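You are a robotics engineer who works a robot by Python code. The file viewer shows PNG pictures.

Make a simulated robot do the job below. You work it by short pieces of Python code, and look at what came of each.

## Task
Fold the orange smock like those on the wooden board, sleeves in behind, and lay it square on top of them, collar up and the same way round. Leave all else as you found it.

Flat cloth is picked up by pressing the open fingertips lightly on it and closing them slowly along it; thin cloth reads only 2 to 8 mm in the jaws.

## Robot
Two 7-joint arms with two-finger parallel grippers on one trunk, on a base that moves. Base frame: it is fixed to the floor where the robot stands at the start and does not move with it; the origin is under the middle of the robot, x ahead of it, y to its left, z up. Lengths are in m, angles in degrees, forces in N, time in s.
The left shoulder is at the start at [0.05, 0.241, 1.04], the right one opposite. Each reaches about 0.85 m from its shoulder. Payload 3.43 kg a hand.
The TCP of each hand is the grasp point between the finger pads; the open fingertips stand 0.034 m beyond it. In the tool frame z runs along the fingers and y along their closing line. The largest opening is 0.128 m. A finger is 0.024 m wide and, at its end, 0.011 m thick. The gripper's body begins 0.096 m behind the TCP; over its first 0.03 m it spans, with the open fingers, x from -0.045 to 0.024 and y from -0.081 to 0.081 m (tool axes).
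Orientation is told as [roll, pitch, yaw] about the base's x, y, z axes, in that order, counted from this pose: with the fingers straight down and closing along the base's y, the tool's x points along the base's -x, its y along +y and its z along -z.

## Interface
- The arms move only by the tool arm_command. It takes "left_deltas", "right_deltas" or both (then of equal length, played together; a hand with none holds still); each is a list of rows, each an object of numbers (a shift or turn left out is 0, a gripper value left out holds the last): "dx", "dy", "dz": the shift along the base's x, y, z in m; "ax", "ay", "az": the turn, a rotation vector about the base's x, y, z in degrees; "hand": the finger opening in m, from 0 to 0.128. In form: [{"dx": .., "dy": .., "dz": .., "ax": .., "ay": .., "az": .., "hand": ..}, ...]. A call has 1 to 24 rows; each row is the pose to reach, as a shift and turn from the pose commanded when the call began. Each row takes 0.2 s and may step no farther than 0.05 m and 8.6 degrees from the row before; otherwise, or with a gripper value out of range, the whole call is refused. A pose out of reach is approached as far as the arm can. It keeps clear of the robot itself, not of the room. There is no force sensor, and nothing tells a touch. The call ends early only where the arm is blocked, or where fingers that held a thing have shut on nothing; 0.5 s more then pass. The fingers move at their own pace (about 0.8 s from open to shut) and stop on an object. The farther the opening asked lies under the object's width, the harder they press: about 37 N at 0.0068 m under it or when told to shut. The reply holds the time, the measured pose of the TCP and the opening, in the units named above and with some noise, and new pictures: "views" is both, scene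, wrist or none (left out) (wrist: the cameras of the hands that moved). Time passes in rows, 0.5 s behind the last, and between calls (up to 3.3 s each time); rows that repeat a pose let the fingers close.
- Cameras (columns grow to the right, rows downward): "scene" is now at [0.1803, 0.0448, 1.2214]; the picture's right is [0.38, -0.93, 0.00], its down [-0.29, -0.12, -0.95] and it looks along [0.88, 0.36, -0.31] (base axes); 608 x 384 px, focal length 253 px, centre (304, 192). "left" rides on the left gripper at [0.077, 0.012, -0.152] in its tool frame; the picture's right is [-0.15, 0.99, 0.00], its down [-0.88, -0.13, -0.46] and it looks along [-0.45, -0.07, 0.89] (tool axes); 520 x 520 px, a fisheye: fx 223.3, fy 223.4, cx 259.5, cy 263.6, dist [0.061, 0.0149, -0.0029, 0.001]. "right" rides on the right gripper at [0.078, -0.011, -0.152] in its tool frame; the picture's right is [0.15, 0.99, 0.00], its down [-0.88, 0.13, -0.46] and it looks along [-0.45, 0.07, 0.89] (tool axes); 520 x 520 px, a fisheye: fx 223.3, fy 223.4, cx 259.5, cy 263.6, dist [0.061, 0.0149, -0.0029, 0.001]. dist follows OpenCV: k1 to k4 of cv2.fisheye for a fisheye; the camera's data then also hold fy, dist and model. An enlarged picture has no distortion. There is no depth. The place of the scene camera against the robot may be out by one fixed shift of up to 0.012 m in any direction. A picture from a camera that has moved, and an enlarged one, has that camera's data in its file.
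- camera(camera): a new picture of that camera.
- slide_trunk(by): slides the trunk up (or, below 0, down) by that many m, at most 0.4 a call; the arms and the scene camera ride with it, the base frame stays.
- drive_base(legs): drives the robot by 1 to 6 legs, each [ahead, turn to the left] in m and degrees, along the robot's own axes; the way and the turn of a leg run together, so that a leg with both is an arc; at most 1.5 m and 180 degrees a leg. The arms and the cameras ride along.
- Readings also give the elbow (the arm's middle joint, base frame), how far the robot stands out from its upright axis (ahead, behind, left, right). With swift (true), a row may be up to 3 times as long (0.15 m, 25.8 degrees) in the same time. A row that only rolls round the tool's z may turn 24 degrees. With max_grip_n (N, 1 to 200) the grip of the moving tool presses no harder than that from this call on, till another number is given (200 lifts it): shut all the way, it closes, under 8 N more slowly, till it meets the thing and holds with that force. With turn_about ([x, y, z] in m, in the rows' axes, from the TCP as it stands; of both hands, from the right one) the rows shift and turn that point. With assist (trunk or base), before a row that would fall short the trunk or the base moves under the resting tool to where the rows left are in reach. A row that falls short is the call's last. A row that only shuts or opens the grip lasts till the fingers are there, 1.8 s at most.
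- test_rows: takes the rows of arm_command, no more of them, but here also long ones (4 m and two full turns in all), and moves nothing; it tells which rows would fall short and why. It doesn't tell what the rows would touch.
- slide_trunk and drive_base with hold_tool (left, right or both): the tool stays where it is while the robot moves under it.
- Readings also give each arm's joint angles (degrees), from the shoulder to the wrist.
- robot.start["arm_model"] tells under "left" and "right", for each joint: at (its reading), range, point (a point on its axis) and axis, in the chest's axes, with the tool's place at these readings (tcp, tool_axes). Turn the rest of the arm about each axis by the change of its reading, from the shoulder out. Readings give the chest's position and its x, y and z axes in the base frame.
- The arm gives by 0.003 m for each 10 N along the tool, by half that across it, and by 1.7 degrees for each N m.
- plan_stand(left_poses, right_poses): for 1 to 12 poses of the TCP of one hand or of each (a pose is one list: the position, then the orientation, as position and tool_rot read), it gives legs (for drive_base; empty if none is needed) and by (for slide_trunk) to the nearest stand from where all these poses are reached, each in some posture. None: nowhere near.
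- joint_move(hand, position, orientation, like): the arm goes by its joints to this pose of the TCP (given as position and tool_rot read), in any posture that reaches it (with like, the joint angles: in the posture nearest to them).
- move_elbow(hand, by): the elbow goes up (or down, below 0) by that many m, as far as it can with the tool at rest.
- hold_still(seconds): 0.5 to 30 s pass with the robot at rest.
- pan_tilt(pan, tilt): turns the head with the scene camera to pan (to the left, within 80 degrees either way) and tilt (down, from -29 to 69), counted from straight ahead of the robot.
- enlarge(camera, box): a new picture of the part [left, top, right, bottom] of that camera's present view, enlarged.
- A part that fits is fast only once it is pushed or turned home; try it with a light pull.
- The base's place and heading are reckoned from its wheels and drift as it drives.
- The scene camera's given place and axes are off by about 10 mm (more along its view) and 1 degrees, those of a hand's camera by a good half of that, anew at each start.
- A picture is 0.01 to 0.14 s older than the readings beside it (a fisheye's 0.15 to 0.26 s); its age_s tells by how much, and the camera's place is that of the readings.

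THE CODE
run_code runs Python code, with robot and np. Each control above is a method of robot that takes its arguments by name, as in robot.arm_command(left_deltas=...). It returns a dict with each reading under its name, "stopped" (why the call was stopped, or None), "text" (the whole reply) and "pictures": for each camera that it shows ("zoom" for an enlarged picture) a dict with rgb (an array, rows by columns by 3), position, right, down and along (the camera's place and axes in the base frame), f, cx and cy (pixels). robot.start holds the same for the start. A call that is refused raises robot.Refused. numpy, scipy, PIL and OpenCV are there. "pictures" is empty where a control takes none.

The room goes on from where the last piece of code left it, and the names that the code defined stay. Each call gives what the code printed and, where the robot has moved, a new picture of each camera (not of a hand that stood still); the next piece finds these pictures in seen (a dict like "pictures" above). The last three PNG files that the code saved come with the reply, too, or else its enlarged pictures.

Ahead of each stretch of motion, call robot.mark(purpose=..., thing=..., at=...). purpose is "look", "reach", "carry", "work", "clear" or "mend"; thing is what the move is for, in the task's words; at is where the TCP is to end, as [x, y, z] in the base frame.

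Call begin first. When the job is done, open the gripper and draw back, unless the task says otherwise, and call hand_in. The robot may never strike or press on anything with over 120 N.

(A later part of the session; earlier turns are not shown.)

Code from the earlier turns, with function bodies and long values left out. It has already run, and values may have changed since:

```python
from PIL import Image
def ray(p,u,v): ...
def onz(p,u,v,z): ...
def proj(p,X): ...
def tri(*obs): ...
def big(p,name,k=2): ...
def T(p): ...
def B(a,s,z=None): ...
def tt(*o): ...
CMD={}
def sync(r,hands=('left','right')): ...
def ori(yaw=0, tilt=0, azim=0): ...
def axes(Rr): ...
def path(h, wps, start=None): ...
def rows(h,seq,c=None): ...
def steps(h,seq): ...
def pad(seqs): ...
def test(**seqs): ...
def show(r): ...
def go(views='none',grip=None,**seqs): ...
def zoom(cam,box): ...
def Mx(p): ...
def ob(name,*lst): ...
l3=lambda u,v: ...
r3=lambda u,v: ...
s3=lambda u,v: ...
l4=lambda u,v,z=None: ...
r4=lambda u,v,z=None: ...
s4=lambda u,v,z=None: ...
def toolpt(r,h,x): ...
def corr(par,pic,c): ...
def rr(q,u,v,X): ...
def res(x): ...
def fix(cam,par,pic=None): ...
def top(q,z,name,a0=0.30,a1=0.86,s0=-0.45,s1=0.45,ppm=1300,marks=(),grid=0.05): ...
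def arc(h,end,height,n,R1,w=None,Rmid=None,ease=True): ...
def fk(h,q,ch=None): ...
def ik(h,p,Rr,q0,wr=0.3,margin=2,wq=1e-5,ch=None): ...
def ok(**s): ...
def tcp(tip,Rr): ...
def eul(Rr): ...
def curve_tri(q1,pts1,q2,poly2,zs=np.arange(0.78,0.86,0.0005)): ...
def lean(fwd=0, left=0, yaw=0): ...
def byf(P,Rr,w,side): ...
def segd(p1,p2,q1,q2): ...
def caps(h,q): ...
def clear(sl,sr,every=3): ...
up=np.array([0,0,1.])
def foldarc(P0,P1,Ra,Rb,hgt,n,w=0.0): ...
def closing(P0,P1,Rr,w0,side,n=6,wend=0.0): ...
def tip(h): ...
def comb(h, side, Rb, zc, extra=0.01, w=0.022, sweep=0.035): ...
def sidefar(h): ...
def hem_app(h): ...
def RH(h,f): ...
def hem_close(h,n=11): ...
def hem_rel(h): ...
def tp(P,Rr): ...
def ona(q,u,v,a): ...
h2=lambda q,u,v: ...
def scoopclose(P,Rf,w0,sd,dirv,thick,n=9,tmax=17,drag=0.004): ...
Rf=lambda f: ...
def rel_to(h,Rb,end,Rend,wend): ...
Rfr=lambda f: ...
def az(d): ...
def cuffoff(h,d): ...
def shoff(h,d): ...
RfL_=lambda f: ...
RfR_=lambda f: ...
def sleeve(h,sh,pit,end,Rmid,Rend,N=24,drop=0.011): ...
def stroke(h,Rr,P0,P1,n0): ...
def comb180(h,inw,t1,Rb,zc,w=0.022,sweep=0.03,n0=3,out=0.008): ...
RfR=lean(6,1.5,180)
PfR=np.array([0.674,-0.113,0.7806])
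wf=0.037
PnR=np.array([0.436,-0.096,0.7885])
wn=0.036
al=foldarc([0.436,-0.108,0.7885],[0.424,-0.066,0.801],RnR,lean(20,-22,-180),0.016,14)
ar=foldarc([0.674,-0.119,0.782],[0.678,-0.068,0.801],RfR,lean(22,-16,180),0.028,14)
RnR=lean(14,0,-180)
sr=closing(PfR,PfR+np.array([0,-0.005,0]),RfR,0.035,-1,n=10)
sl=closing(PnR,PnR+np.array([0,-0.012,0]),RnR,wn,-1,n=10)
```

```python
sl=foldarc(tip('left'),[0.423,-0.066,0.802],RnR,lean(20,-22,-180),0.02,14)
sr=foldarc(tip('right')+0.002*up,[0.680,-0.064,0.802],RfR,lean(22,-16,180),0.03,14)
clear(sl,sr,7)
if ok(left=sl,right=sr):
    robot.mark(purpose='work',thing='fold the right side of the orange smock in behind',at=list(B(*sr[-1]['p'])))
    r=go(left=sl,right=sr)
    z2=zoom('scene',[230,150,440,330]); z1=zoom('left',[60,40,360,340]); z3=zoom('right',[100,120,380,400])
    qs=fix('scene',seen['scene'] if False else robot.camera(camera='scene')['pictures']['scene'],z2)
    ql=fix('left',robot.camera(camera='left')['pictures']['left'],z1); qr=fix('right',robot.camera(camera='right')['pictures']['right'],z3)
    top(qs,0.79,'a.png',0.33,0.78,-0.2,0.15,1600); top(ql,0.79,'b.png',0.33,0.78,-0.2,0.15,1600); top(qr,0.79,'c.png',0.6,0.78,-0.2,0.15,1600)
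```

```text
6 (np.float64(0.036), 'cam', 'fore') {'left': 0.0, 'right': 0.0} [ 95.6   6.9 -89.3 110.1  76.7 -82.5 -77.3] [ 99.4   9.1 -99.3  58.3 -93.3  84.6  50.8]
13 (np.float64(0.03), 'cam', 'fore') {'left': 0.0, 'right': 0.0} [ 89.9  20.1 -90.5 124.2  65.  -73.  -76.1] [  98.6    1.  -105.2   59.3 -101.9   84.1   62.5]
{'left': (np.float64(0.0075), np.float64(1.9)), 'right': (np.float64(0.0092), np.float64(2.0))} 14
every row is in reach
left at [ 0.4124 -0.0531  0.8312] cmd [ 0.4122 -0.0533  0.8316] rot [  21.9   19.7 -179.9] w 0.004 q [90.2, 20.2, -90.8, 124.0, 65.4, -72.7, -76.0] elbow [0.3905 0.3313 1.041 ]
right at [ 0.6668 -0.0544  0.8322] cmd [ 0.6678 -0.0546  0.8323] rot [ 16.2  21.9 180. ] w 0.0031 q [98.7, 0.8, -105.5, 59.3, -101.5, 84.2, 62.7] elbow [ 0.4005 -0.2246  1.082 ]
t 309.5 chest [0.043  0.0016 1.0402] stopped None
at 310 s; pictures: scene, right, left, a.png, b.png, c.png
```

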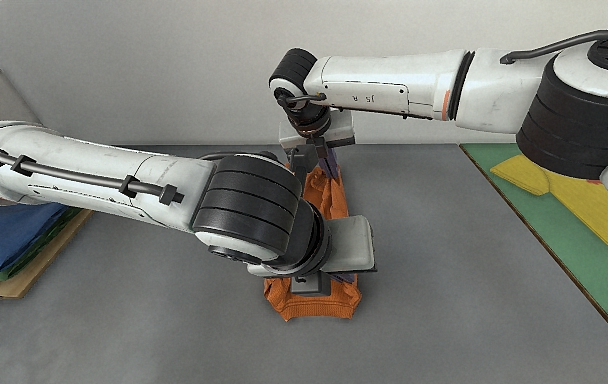

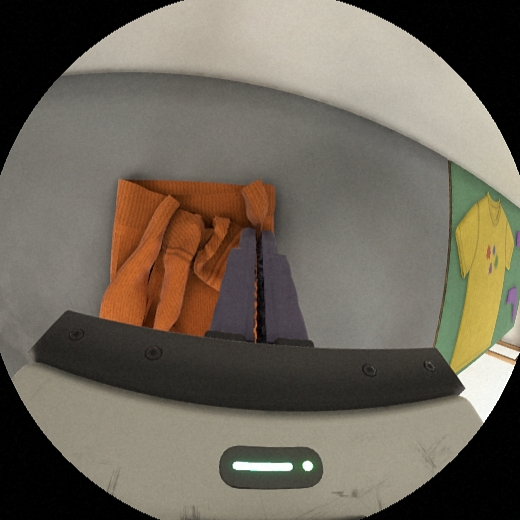

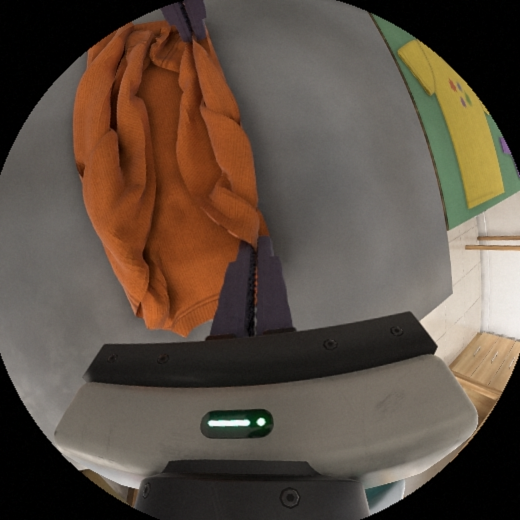

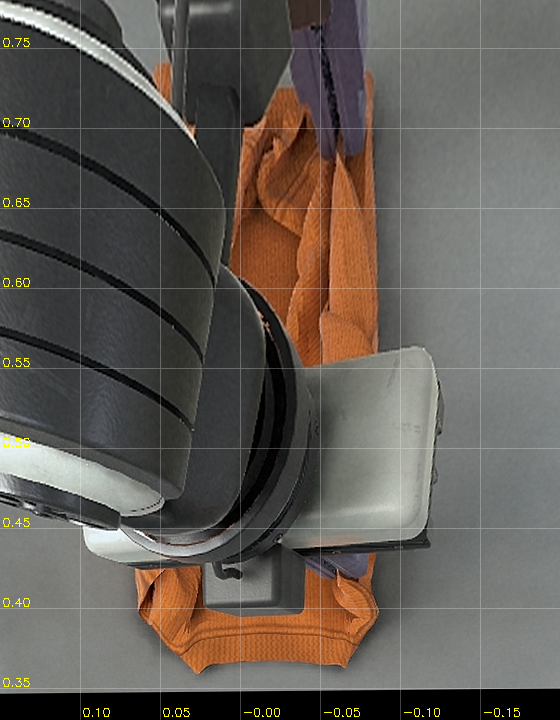

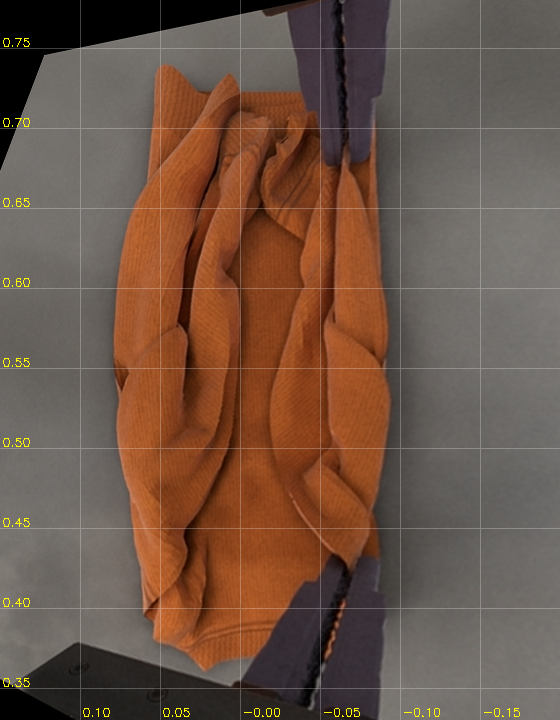

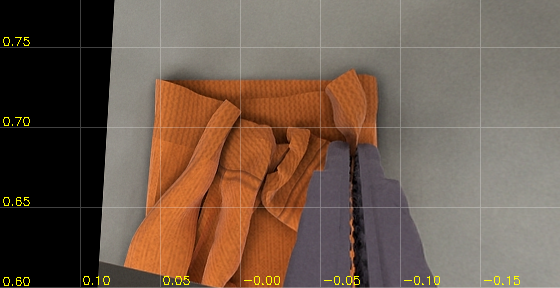

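```python
wl=comb180('left',1,[0.422,-0.075,0.799],lean(18,-16,-180),0.802,sweep=0.022,out=0.02)
wr=comb180('right',1,[0.680,-0.072,0.797],lean(20,-8,180),0.801,sweep=0.028,out=0.004)
RL0=lean(8,-6,-88); RR0=lean(8,6,101)
wl+=[(6,tcp([0.41,0.05,0.885],lean(12,-8,-140)),lean(12,-8,-140),0.035),(8,tcp([0.395,0.07,0.885],RL0),RL0,0.05),(3,None,None,None)]
wr+=[(6,tcp([0.61,-0.10,0.885],lean(14,0,165)),lean(14,0,165),0.03),(6,tcp([0.46,-0.125,0.89],lean(10,4,128)),lean(10,4,128),0.045),(5,tcp([0.395,-0.10,0.885],RR0),RR0,0.05)]
sl=path('left',wl); sr=path('right',wr)
clear(sl,sr,2); ok(left=sl,right=sr)
```

```text
1 (np.float64(0.03), 'cam', 'fore') {'left': 0.0, 'right': 0.0} [ 90.   18.5 -91.1 123.2  64.5 -72.8 -75.2] [  98.5    2.2 -105.8   60.6 -102.    83.5   62.9]
3 (np.float64(0.03), 'cam', 'fore') {'left': 0.0, 'right': 0.0} [ 90.   18.3 -91.1 123.   64.5 -72.8 -75.1] [  98.4    2.4 -105.8   60.8 -102.    83.4   62.9]
5 (np.float64(0.036), 'cam', 'fore') {'left': 0.0, 'right': 0.0} [ 91.5  16.1 -90.9 120.6  68.5 -76.  -75.5] [  98.2    5.5 -103.3   62.5 -100.2   80.8   60.6]
7 (np.float64(0.038), 'cam', 'fore') {'left': 0.0, 'right': 0.0} [ 92.3  16.1 -90.7 120.2  70.6 -77.6 -76. ] [  97.9    5.7 -101.9   61.9  -99.    79.7   59.2]
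9 (np.float64(0.034), 'cam', 'fore') {'left': 0.0, 'right': 0.0} [ 92.4  18.4 -90.6 121.9  70.8 -77.5 -76.6] [  97.6    2.6 -101.7   58.9  -98.8   80.1   59.2]
11 (np.float64(0.036), 'cam', 'fore') {'left': 0.0, 'right': 0.0} [ 93.5  20.9 -89.3 123.6  72.8 -78.1 -77.7] [  98.5    1.3 -101.1   57.4  -98.1   81.2   58.6]
13 (np.float64(0.04), 'cam', 'fore') {'left': 0.0, 'right': 0.0} [ 97.1  23.7 -84.9 124.5  79.3 -80.4 -80. ] [101.7   0.6 -99.3  55.7 -96.2  84.3  56.6]
15 (np.float64(0.075), 'cam', 'fore') {'left': 0.0, 'right': 0.0} [ 99.4  25.8 -82.5 124.4  85.3 -84.5 -68.7] [103.2   5.6 -97.   60.4 -93.5  85.8  60.5]
17 (np.float64(0.111), 'body', 'fore') {'left': 0.0, 'right': 0.0} [101.3  29.1 -80.7 124.6  91.1 -87.8 -57.9] [104.7  15.2 -95.1  72.  -90.8  87.   67. ]
19 (np.float64(0.102), 'body', 'body') {'left': 0.0, 'right': 0.0} [102.5  30.8 -80.3 123.9  95.5 -90.1 -46.5] [105.6  23.7 -93.4  82.6 -88.2  87.5  73.7]
21 (np.float64(0.082), 'body', 'body') {'left': 0.0, 'right': 0.0} [103.2  31.7 -80.6 124.3  96.9 -90.5 -33.8] [107.   30.1 -92.6  93.9 -85.6  88.5  91.1]
23 (np.float64(0.07), 'body', 'body') {'left': 0.0, 'right': 0.0} [103.9  32.5 -81.  124.6  98.5 -90.7 -21.1] [108.8  36.7 -91.6 107.1 -82.4  88.8 110. ]
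25 (np.float64(0.082), 'body', 'body') {'left': 0.0, 'right': 0.0} [104.5  33.  -81.5 124.6 100.  -90.6  -8.5] [110.4  41.4 -90.7 116.8 -79.3  88.1 127.6]
27 (np.float64(0.097), 'body', 'body') {'left': 0.0, 'right': 0.0} [105.1  33.2 -82.2 124.  101.3 -90.3   3.8] [111.8  42.5 -90.4 122.3 -76.9  87.3 142.7]
29 (np.float64(0.096), 'body', 'body') {'left': 0.0, 'right': 0.0} [105.1  33.2 -82.2 124.  101.4 -90.3   3.8] [112.9  41.8 -90.4 126.  -75.2  85.6 157.9]
30 (np.float64(0.094), 'body', 'body') {'left': 0.0, 'right': 0.0} [105.1  33.3 -82.2 124.  101.4 -90.3   3.8] [113.3  40.7 -90.6 127.  -74.7  84.5 165.3]
{'left': (np.float64(0.0218), np.float64(7.1)), 'right': (np.float64(0.0289), np.float64(6.3))} 31
every row is in reach
at 310 s; pictures: scene
```

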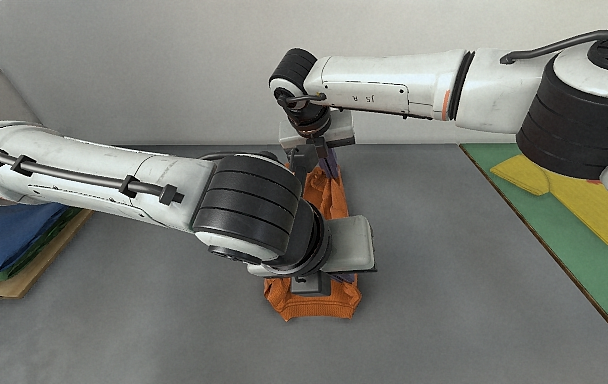

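```python
wl=comb180('left',1,[0.422,-0.075,0.799],lean(18,-16,-180),0.802,sweep=0.022,out=0.02)
wr=comb180('right',1,[0.680,-0.072,0.797],lean(20,-8,180),0.801,sweep=0.028,out=0.004)
RL0=lean(6,-6,-88); RR0=lean(6,6,102)
wl+=[(7,tcp([0.41,0.04,0.875],lean(12,-8,-140)),lean(12,-8,-140),0.035),(10,tcp([0.392,0.055,0.865],RL0),RL0,0.05)]
wr+=[(6,tcp([0.61,-0.10,0.88],lean(14,0,165)),lean(14,0,165),0.03),(6,tcp([0.46,-0.115,0.88],lean(10,4,128)),lean(10,4,128),0.045),(5,tcp([0.392,-0.09,0.865],RR0),RR0,0.05)]
sl=path('left',wl); sr=path('right',wr)
clear(sl,sr,4)
if ok(left=sl,right=sr):
    robot.mark(purpose='clear',thing='right flap of the orange smock',at=list(B(*sr[13]['p'])))
    r=go(left=sl[:14],right=sr[:14])
    robot.mark(purpose='reach',thing='shoulders of the orange smock',at=list(B(*sr[-1]['p'])))
    r=go(left=sl[14:],right=sr[14:])
```

```text
3 (np.float64(0.03), 'cam', 'fore') {'left': 0.0, 'right': 0.0} [ 90.   18.3 -91.1 123.   64.5 -72.8 -75.1] [  98.5    2.4 -105.9   60.8 -102.    83.4   62.9]
7 (np.float64(0.038), 'cam', 'fore') {'left': 0.0, 'right': 0.0} [ 92.3  16.1 -90.7 120.2  70.6 -77.6 -76. ] [  97.9    5.7 -102.    61.9  -99.    79.7   59.3]
11 (np.float64(0.036), 'cam', 'fore') {'left': 0.0, 'right': 0.0} [ 93.5  21.  -89.2 123.6  72.9 -78.1 -77.7] [  98.6    1.3 -101.1   57.4  -98.    81.2   58.6]
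15 (np.float64(0.073), 'cam', 'fore') {'left': 0.0, 'right': 0.0} [ 98.6  25.1 -83.  124.3  83.8 -83.9 -70.1] [103.1   5.8 -97.1  60.6 -93.5  85.7  60.6]
19 (np.float64(0.104), 'body', 'body') {'left': 0.0, 'right': 0.0} [101.1  28.7 -81.2 124.1  92.  -88.7 -50.4] [105.3  23.8 -93.8  82.9 -88.4  86.9  74. ]
23 (np.float64(0.047), 'body', 'body') {'left': 0.0, 'right': 0.0} [102.   29.3 -81.6 123.2  95.7 -90.1 -30.1] [108.3  35.5 -92.6 107.1 -83.1  87.5 111.2]
27 (np.float64(0.055), 'body', 'body') {'left': 0.0, 'right': 0.0} [102.5  29.9 -82.5 122.8  98.3 -90.1 -10. ] [111.   40.5 -91.9 121.9 -77.8  85.7 143.7]
30 (np.float64(0.068), 'body', 'body') {'left': 0.0, 'right': 0.0} [102.3  30.3 -83.5 122.6  99.5 -89.2   5.1] [111.2  38.6 -92.6 126.4 -76.   82.5 165.3]
{'left': (np.float64(0.0224), np.float64(6.1)), 'right': (np.float64(0.0286), np.float64(6.3))} 31
every row is in reach
left at [ 0.4127 -0.0128  0.8796] cmd [ 0.4128 -0.0131  0.8802] rot [  16.3   17.9 -179.9] w 0.022 q [98.2, 24.1, -86.0, 124.7, 79.9, -79.1, -79.7] elbow [0.3812 0.3513 1.082 ]
right at [ 0.6688 -0.0244  0.8809] cmd [ 0.669  -0.0244  0.8812] rot [   8.2   19.9 -179.8] w 0.022 q [102.3, 0.4, -100.2, 55.7, -95.2, 83.9, 56.5] elbow [ 0.3967 -0.2227  1.102 ]
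t 313.2 chest [0.0432 0.0016 1.0393] stopped None
left at [0.3885 0.0591 0.898 ] cmd [0.3885 0.0586 0.8986] rot [  6.   -6.3 -88.4] w 0.0502 q [101.9, 30.5, -83.1, 123.0, 99.1, -89.4, 5.5] elbow [0.3635 0.3832 1.099 ]
right at [ 0.3883 -0.0937  0.8987] cmd [ 0.3885 -0.0936  0.8986] rot [ -7.2  -4.5 102.4] w 0.0499 q [110.3, 38.6, -91.6, 126.5, -76.5, 83.4, 165.9] elbow [ 0.332  -0.4167  1.128 ]
t 317.2 chest [0.043  0.0016 1.04  ] stopped None
at 317 s; pictures: scene, right, left
```

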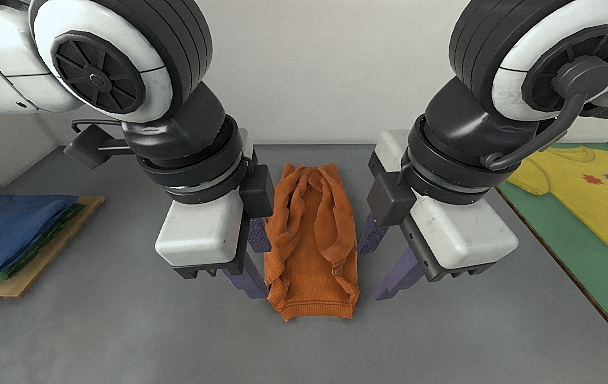

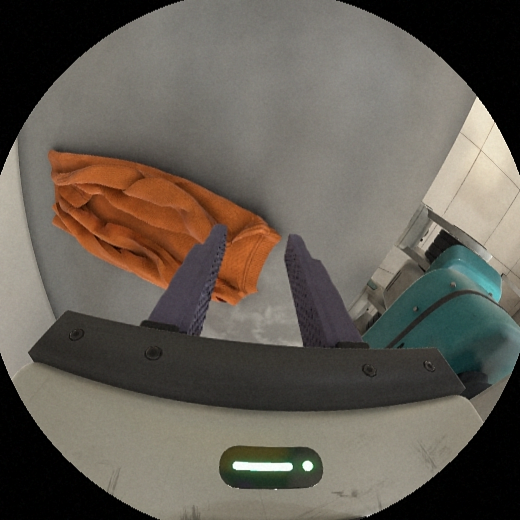

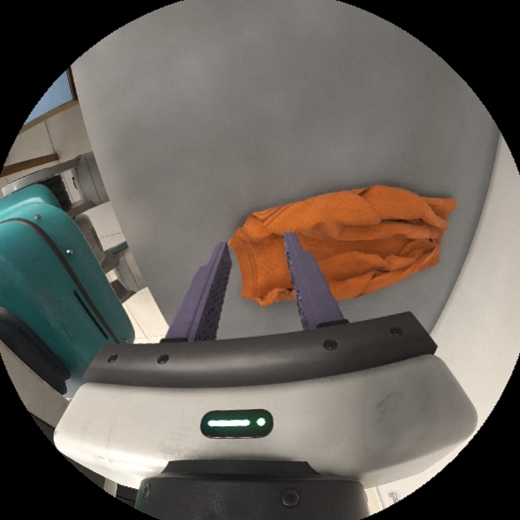

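```python
z2=zoom('scene',[220,150,420,330]); z1=zoom('left',[215,120,465,370]); z3=zoom('right',[40,100,290,350])
qs=fix('scene',seen['scene'],z2); ql=fix('left',seen['left'],z1); qr=fix('right',seen['right'],z3)
a=top(qs,0.79,'a.png',0.33,0.78,-0.14,0.12,1800); b=top(ql,0.79,'b.png',0.33,0.78,-0.14,0.12,1800); c=top(qr,0.79,'c.png',0.33,0.78,-0.14,0.12,1800)
Image.fromarray(np.hstack([b,a,c])).save('a.png'); Image.fromarray(z2['rgb']).save('b.png'); Image.fromarray(np.hstack([z1['rgb'],z3['rgb']])).save('c.png')
```

```text
at 317 s; pictures: a.png, b.png, c.png
```

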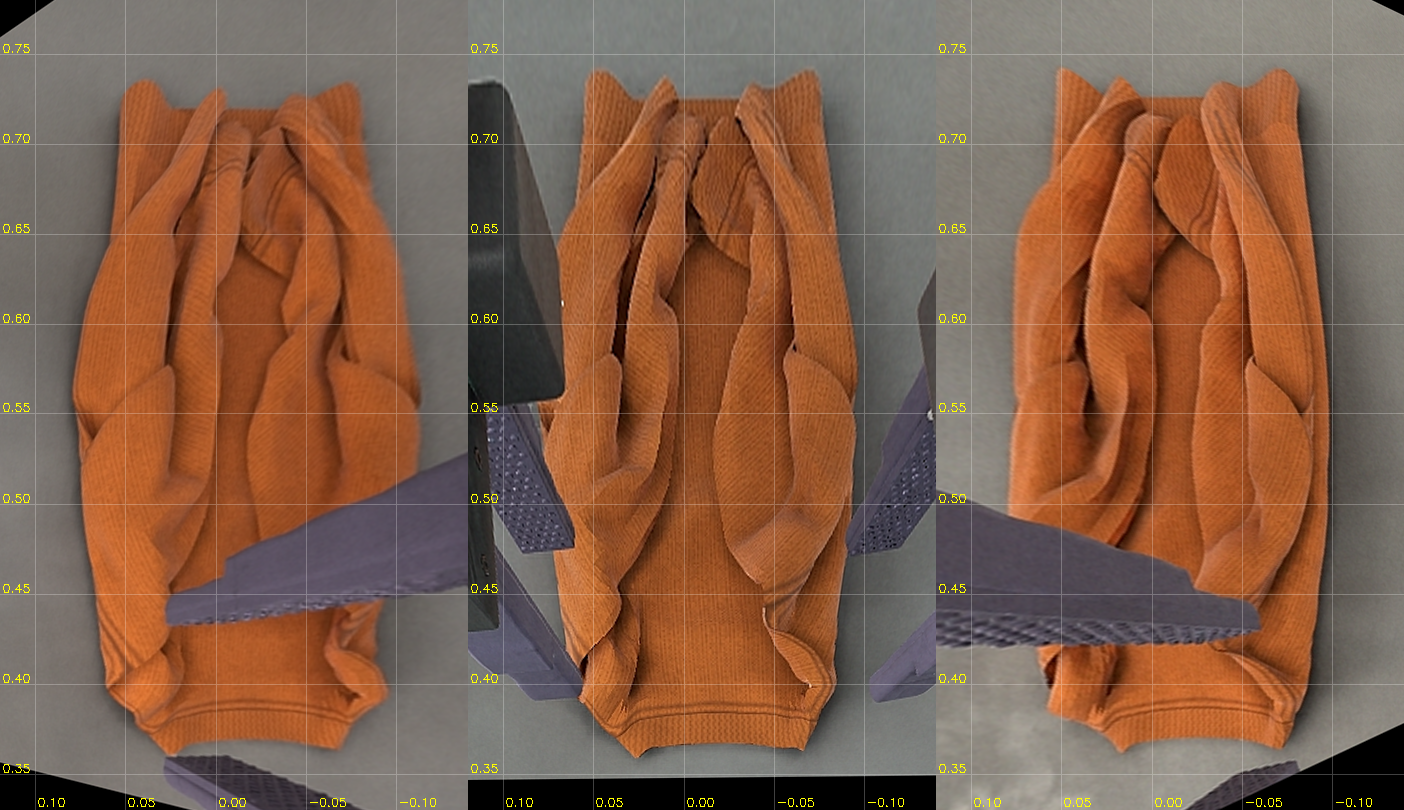

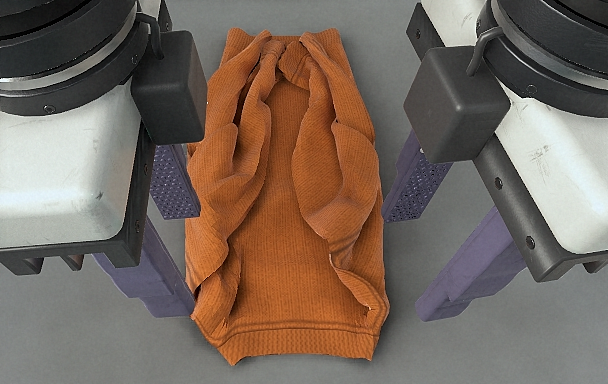

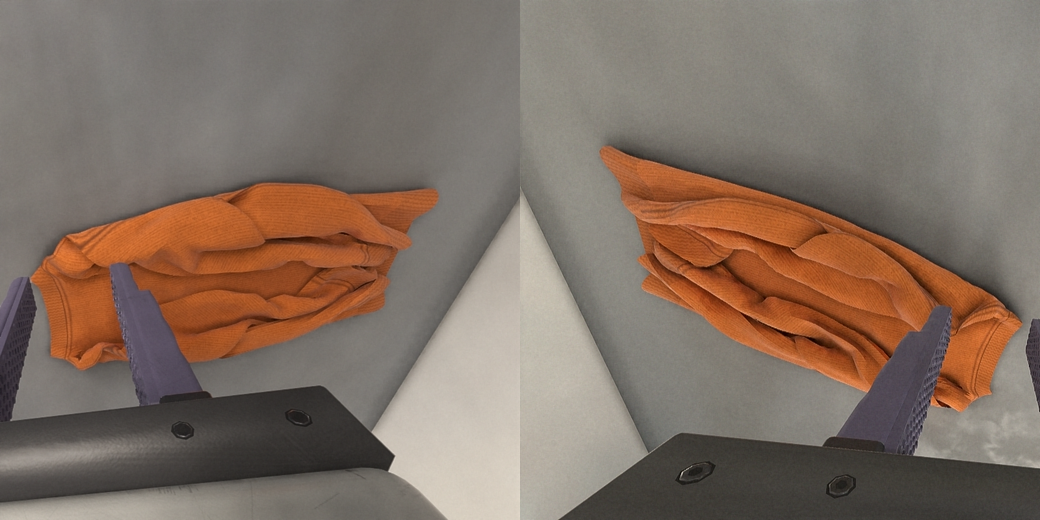

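```python
RfLh=lambda t: lean(t,-5,-88)
RfRh=lambda t: lean(t-1.0,5,102)
PL=np.array([0.413,0.038,0.7842]); PR=np.array([0.413,-0.066,0.7834]); w0=0.062
thL,thR=0.004,0.0032
cl=scoopclose(PL,RfLh,w0,1,[1,0,0],thL,n=12,tmax=12,drag=0.003); cr=scoopclose(PR,RfRh,w0,-1,[1,0,0],thR,n=12,tmax=10,drag=0.003)
t0L=np.degrees(np.arcsin(thL/(w0+0.008))); t0R=np.degrees(np.arcsin(thR/(w0+0.008)))
sl=path('left',[(4,byf(PL+0.035*up,RfLh(t0L),w0,1),RfLh(t0L),w0),(5,byf(PL,RfLh(t0L),w0,1),None,None)])
sr=path('right',[(4,byf(PR+0.035*up,RfRh(t0R),w0,-1),RfRh(t0R),w0),(5,byf(PR,RfRh(t0R),w0,-1),None,None)])
def tipof(d): return d['p']+0.034*axes(d['R'])[:,2]
for d in (sl[-1],cl[5],cl[-1]): print('L',(tipof(d)-axes(d['R'])[:,1]*max(d['w'],0.005)/2).round(4))
for d in (sr[-1],cr[5],cr[-1]): print('R',(tipof(d)+axes(d['R'])[:,1]*max(d['w'],0.005)/2).round(4))
al=foldarc(tipof(cl[-1]),[0.675,0.042,0.826],cl[-1]['R'],lean(5,-6,-88),0.115,22)
ar=foldarc(tipof(cr[-1]),[0.675,-0.063,0.826],cr[-1]['R'],lean(5,6,102),0.115,22)
clear(sl+cl+al,sr+cr+ar,4); ok(left=sl+cl+al,right=sr+cr+ar)
```

```text
L [0.3511 0.0358 0.7808]
L [0.3807 0.0369 0.7811]
L [0.4051 0.0378 0.7832]
R [ 0.3524 -0.0788  0.7806]
R [ 0.3813 -0.0724  0.7809]
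R [ 0.4052 -0.067   0.7825]
3 (np.float64(0.027), 'body', 'body') {'left': 0.0, 'right': 0.0} [ 97.3  26.  -87.8 121.6  94.6 -86.5   7.8] [104.8  33.8 -95.7 124.4 -80.   80.2 167.7]
7 (np.float64(0.027), 'body', 'body') {'left': 0.0, 'right': 0.0} [ 94.3  26.  -90.9 122.3  90.  -84.1   8.3] [101.7  33.5 -98.7 125.  -84.9  77.7 168.6]
11 (np.float64(0.025), 'body', 'body') {'left': 0.0, 'right': 0.0} [ 94.   26.  -91.7 121.9  88.4 -83.6   7.9] [101.2  33.  -99.3 124.3 -86.4  77.2 168.4]
15 (np.float64(0.025), 'body', 'body') {'left': 0.0, 'right': 0.0} [ 94.4  26.1 -92.3 122.4  85.9 -83.4   8.5] [101.5  32.6 -99.6 124.2 -88.4  76.9 169. ]
19 (np.float64(0.022), 'body', 'body') {'left': 0.0, 'right': 0.0} [ 95.2  25.9 -93.4 125.2  80.4 -83.4  11.7] [  81.7   32.1  -79.9  126.3 -101.6   94.1  170. ]
23 (np.float64(0.022), 'body', 'body') {'left': 0.0, 'right': 0.0} [ 97.4  26.1 -90.7 124.1  84.8 -85.   10. ] [ 84.2  31.7 -77.4 125.3 -97.6  95.9 169.5]
27 (np.float64(0.024), 'body', 'body') {'left': 0.0, 'right': 0.0} [102.   26.1 -84.8 114.6  93.9 -89.5   0.8] [ 90.2  29.8 -72.1 115.8 -89.7 100.3 163. ]
31 (np.float64(0.025), 'body', 'body') {'left': 0.0, 'right': 0.0} [104.3  22.1 -82.7  93.8  97.3 -93.8 -15.3] [ 95.1  24.6 -70.8  94.8 -88.5 103.3 148.4]
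35 (np.float64(0.026), 'body', 'body') {'left': 0.0, 'right': 0.0} [103.2  13.6 -84.2  67.4  95.8 -94.1 -33.3] [ 96.9  16.  -73.4  68.8 -92.2 101.3 130.9]
39 (np.float64(0.028), 'body', 'body') {'left': 0.0, 'right': 0.0} [ 99.1   5.1 -86.3  46.1  93.9 -91.1 -46.7] [ 94.8   8.3 -76.1  48.9 -95.2  96.  118.3]
43 (np.float64(0.028), 'body', 'body') {'left': 0.0, 'right': 0.0} [ 94.7   2.3 -87.7  39.6  92.8 -87.6 -50.8] [ 90.8   6.3 -77.6  43.9 -96.7  91.6 114.9]
{'left': (np.float64(0.0237), np.float64(2.2)), 'right': (np.float64(0.0236), np.float64(2.2))} 44
every row is in reach
at 317 s; pictures: scene
```

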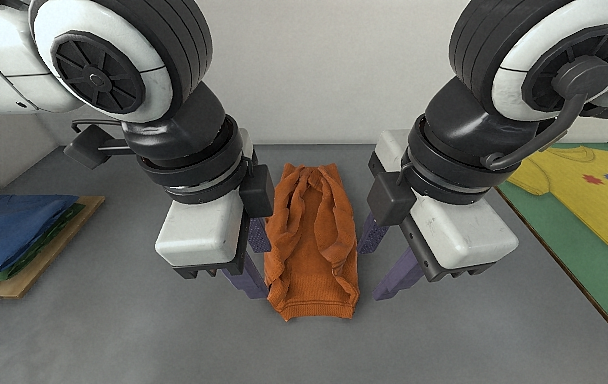

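```python
RfRh=lambda t: lean(t-1.2,5,104)
PR=np.array([0.413,-0.065,0.7834])
cr=scoopclose(PR,RfRh,w0,-1,[1,0,0],thR,n=12,tmax=8,drag=0.003)
sr=path('right',[(4,byf(PR+0.035*up,RfRh(t0R),w0,-1),RfRh(t0R),w0),(5,byf(PR,RfRh(t0R),w0,-1),None,None)])
if ok(left=sl+cl,right=sr+cr):
    robot.mark(purpose='reach',thing='shoulders of the orange smock',at=list(B(*sr[-1]['p'])))
    r=go(left=sl,right=sr)
    z2=zoom('scene',[240,220,400,340]); z1=zoom('left',[170,140,370,340]); z3=zoom('right',[160,140,360,340])
```

```text
{'left': (np.float64(0.0154), np.float64(2.2)), 'right': (np.float64(0.0154), np.float64(1.4))} 22
every row is in reach
left at [0.38   0.0403 0.8175] cmd [0.3801 0.0399 0.8163] rot [  4.   -5.5 -88. ] w 0.0623 q [94.4, 26.3, -91.7, 123.2, 88.7, -83.2, 9.3] elbow [0.3794 0.3624 1.061 ]
right at [ 0.3822 -0.0755  0.8174] cmd [ 0.3821 -0.0754  0.8159] rot [ -2.7  -4.4 104.4] w 0.0623 q [102.0, 33.3, -99.7, 124.8, -84.9, 76.9, 166.2] elbow [ 0.3575 -0.3927  1.092 ]
t 319.4 chest [0.0425 0.0017 1.0395] stopped None
at 319 s; pictures: scene, right, left, 450_zoom.png, 451_zoom.png, 452_zoom.png
```

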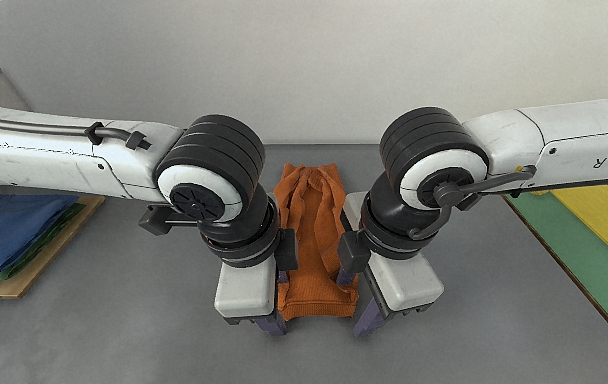

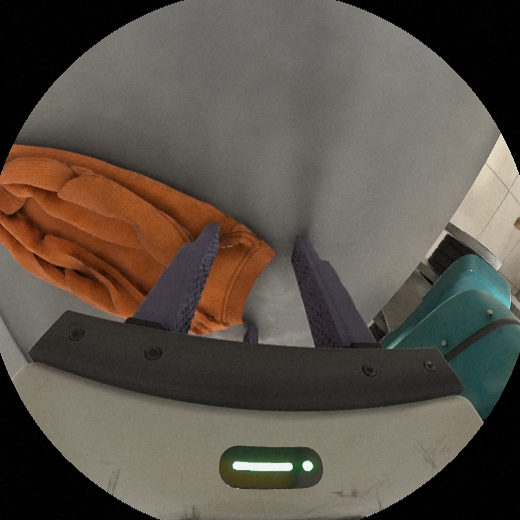

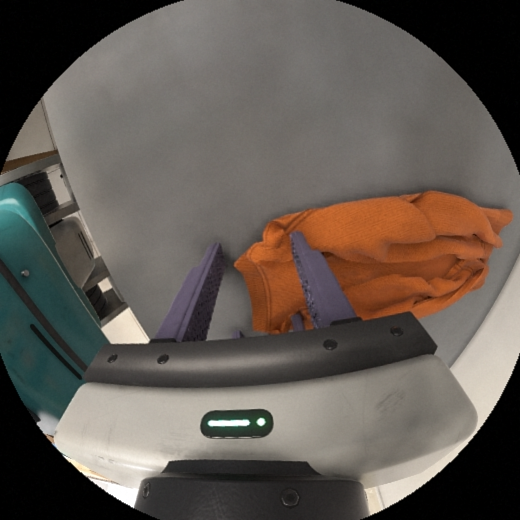

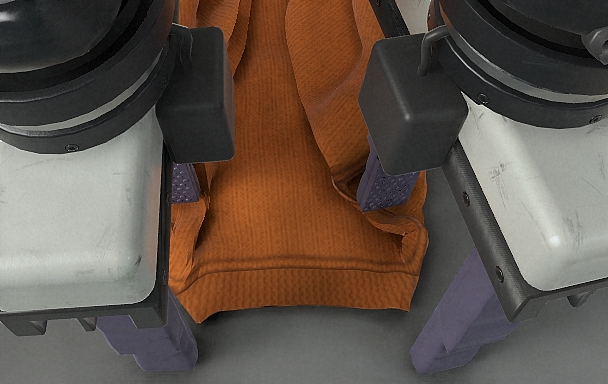

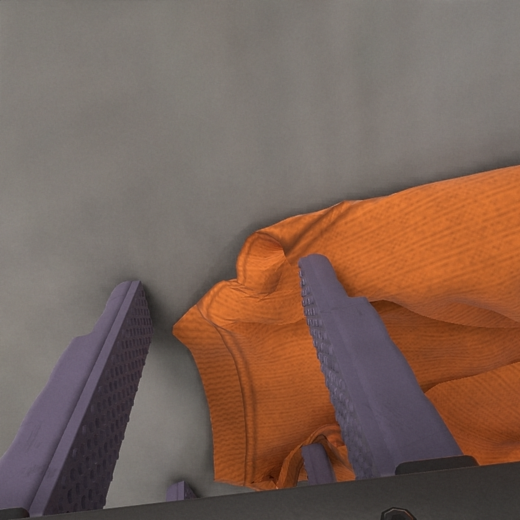

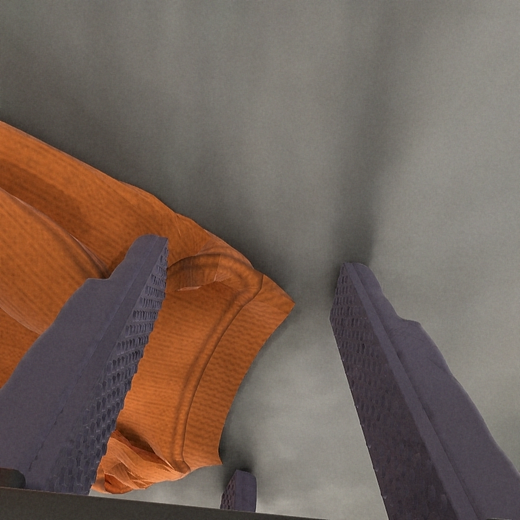

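```python
robot.mark(purpose='reach',thing='shoulders of the orange smock',at=list(B(*cr[-1]['p'])))
r=go(left=cl,right=cr)
z2=zoom('scene',[240,220,400,340]); z1=zoom('left',[170,140,370,340]); z3=zoom('right',[160,140,360,340])
```

```text
left at [0.3992 0.0408 0.8182] cmd [0.4005 0.0409 0.8168] rot [ 12.1  -5.5 -89.1] w 0.005 q [95.5, 26.0, -93.4, 125.7, 80.5, -83.2, 12.1] elbow [0.3788 0.3611 1.066 ]
right at [ 0.4034 -0.0684  0.8186] cmd [ 0.4036 -0.0686  0.8167] rot [ -8.3  -3.4 104.6] w 0.0043 q [102.5, 32.1, -100.2, 124.6, -90.6, 76.1, 168.1] elbow [ 0.3599 -0.3876  1.095 ]
t 327.3 chest [0.0425 0.0017 1.0393] stopped None
at 327 s; pictures: scene, right, left, 455_zoom.png, 456_zoom.png, 457_zoom.png
```

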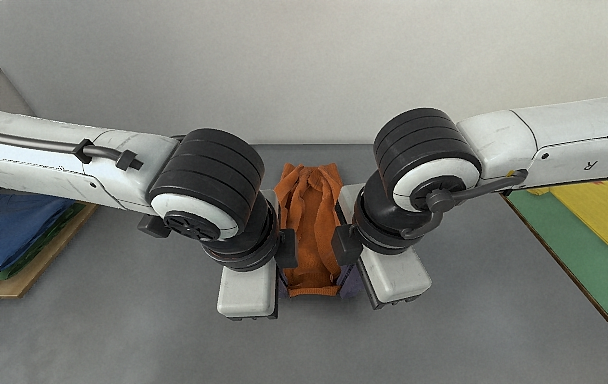

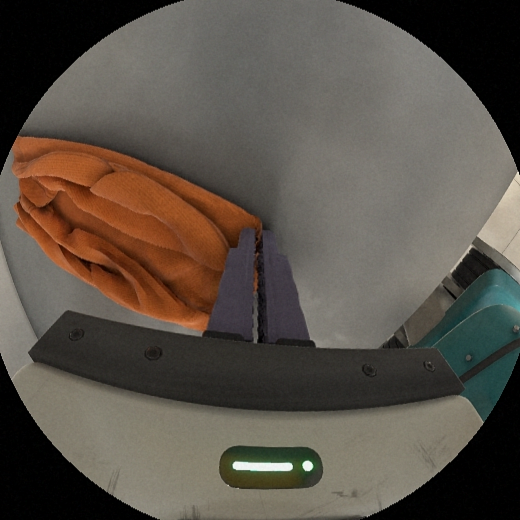

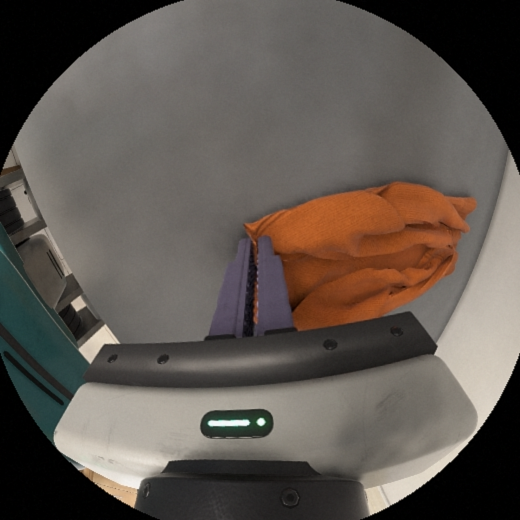

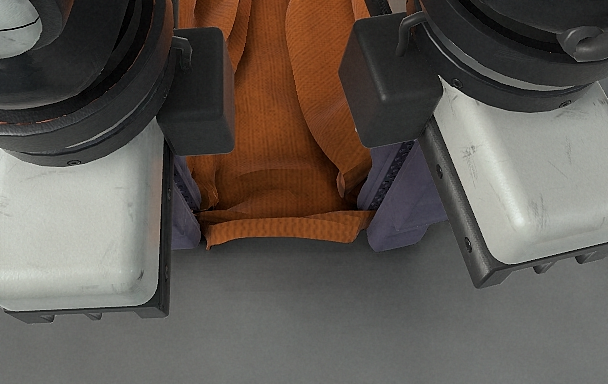

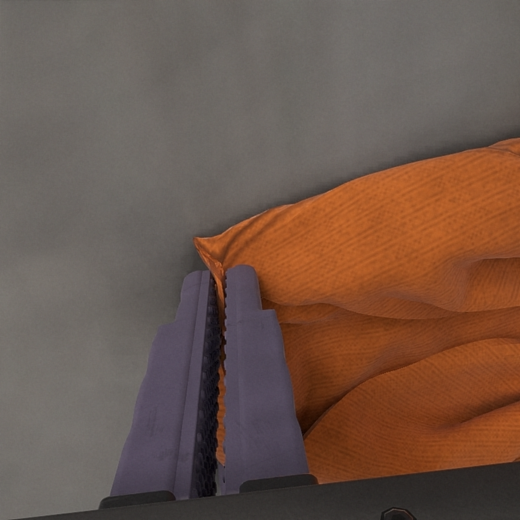

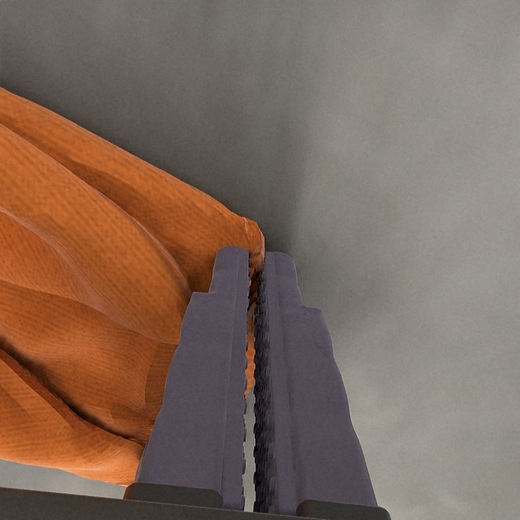

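```python
al=foldarc(tip('left')+0.0012*up,[0.670,0.043,0.828],CMD['left']['R'],lean(5,-6,-88),0.115,22)
ar=foldarc(tip('right')+0.0016*up,[0.670,-0.061,0.828],CMD['right']['R'],lean(5,6,102),0.115,22)
clear(al,ar,6)
if ok(left=al,right=ar):
    robot.mark(purpose='work',thing='fold the orange smock in half, collar onto hem',at=list(B(*ar[-1]['p'])))
    r=go(left=al,right=ar)
    z2=zoom('scene',[240,130,400,260]); z1=zoom('left',[70,110,370,410]); z3=zoom('right',[150,110,450,410])
```

```text
5 (np.float64(0.021), 'body', 'body') {'left': 0.0, 'right': 0.0} [102.1  26.1 -84.7 114.7  94.1 -89.6   0.9] [108.9  31.5 -92.6 114.1 -77.9  84.1 158.7]
11 (np.float64(0.023), 'body', 'body') {'left': 0.0, 'right': 0.0} [104.3  18.5 -83.   81.4  97.  -94.8 -24. ] [109.5  21.8 -91.   81.  -75.2  91.2 136.9]
17 (np.float64(0.026), 'body', 'body') {'left': 0.0, 'right': 0.0} [ 99.3   6.2 -86.2  48.5  94.  -91.3 -45.3] [102.5   9.2 -93.9  50.1 -78.3  88.7 118.5]
21 (np.float64(0.027), 'body', 'body') {'left': 0.0, 'right': 0.0} [ 94.8   3.8 -87.6  42.7  92.8 -87.7 -49.1] [ 97.9   7.6 -95.3  46.3 -79.8  84.6 116.3]
{'left': (np.float64(0.0233), np.float64(0.4)), 'right': (np.float64(0.0232), np.float64(0.2))} 22
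every row is in reach
left at [0.6664 0.0468 0.8612] cmd [0.6671 0.0466 0.8617] rot [  5.4  -6.3 -88.5] w 0.004 q [95.1, 4.9, -88.5, 44.9, 93.3, -86.7, -48.0] elbow [0.4026 0.2496 1.068 ]
right at [ 0.6672 -0.0647  0.8612] cmd [ 0.6671 -0.0646  0.8617] rot [ -6.3  -4.6 102.5] w 0.004 q [97.7, 7.8, -94.9, 46.8, -80.5, 84.7, 116.6] elbow [ 0.4    -0.2619  1.08  ]
t 332.3 chest [0.043  0.0016 1.0398] stopped None
at 332 s; pictures: scene, right, left, 461_zoom.png, 462_zoom.png, 463_zoom.png
```

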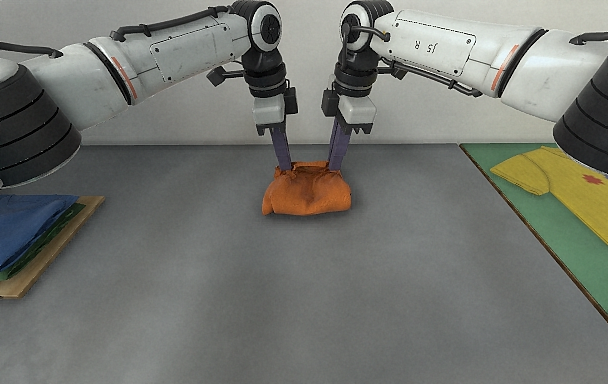

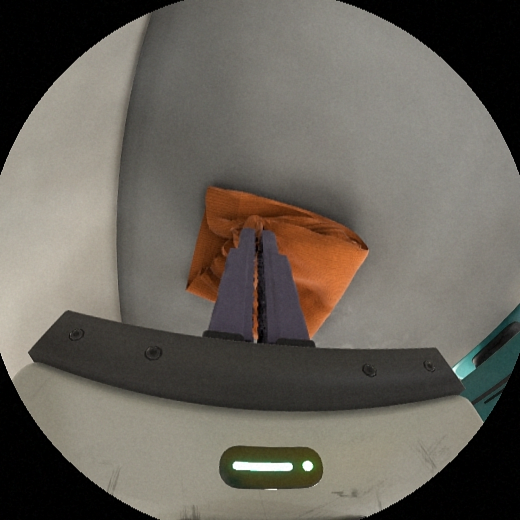

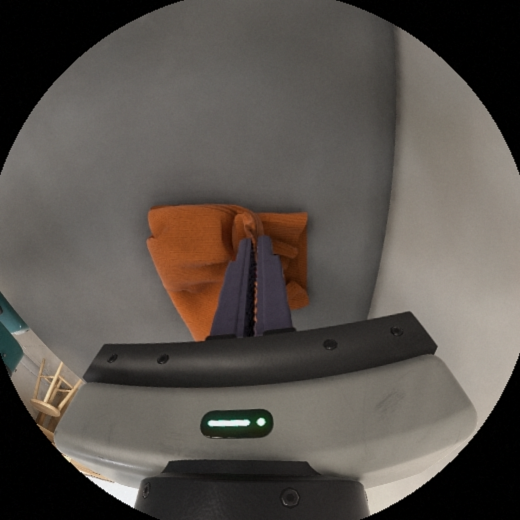

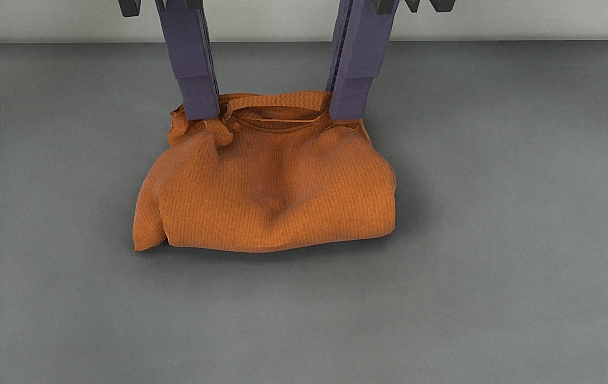

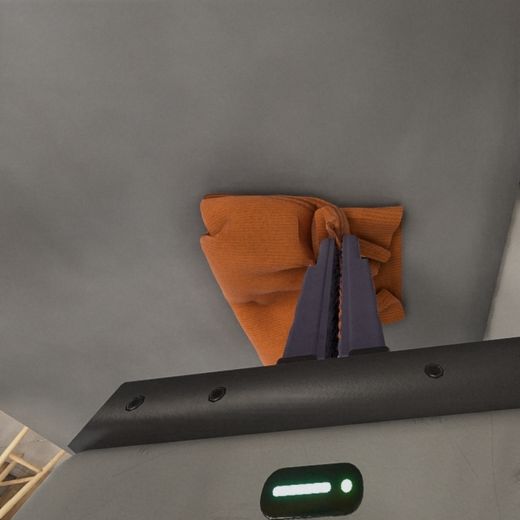

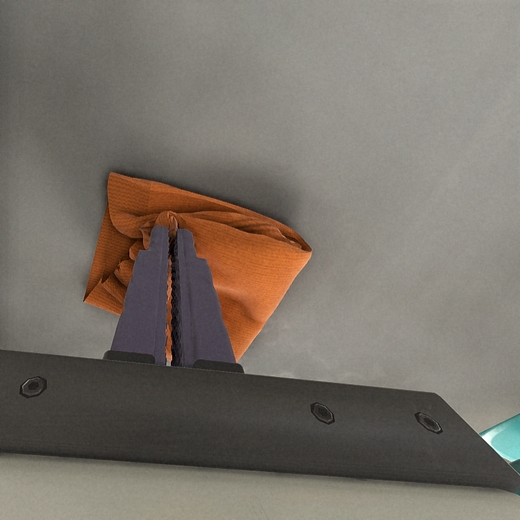

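```python
z2=zoom('scene',[250,140,365,230]); z1=zoom('left',[130,170,330,370]); z3=zoom('right',[175,160,385,370])
qs=fix('scene',seen['scene'],z2); ql=fix('left',seen['left'],z1); qr=fix('right',seen['right'],z3)
a=top(qs,0.795,'a.png',0.50,0.78,-0.14,0.13,1700); b=top(ql,0.795,'b.png',0.50,0.78,-0.14,0.13,1700); c=top(qr,0.795,'c.png',0.50,0.78,-0.14,0.13,1700)
Image.fromarray(np.hstack([b,a,c])).save('a.png'); Image.fromarray(z2['rgb']).resize((z2['rgb'].shape[1]*2,z2['rgb'].shape[0]*2),Image.BICUBIC).save('b.png'); Image.fromarray(np.hstack([z1['rgb'],z3['rgb']])).save('c.png')
```

```text
at 332 s; pictures: a.png, b.png, c.png
```

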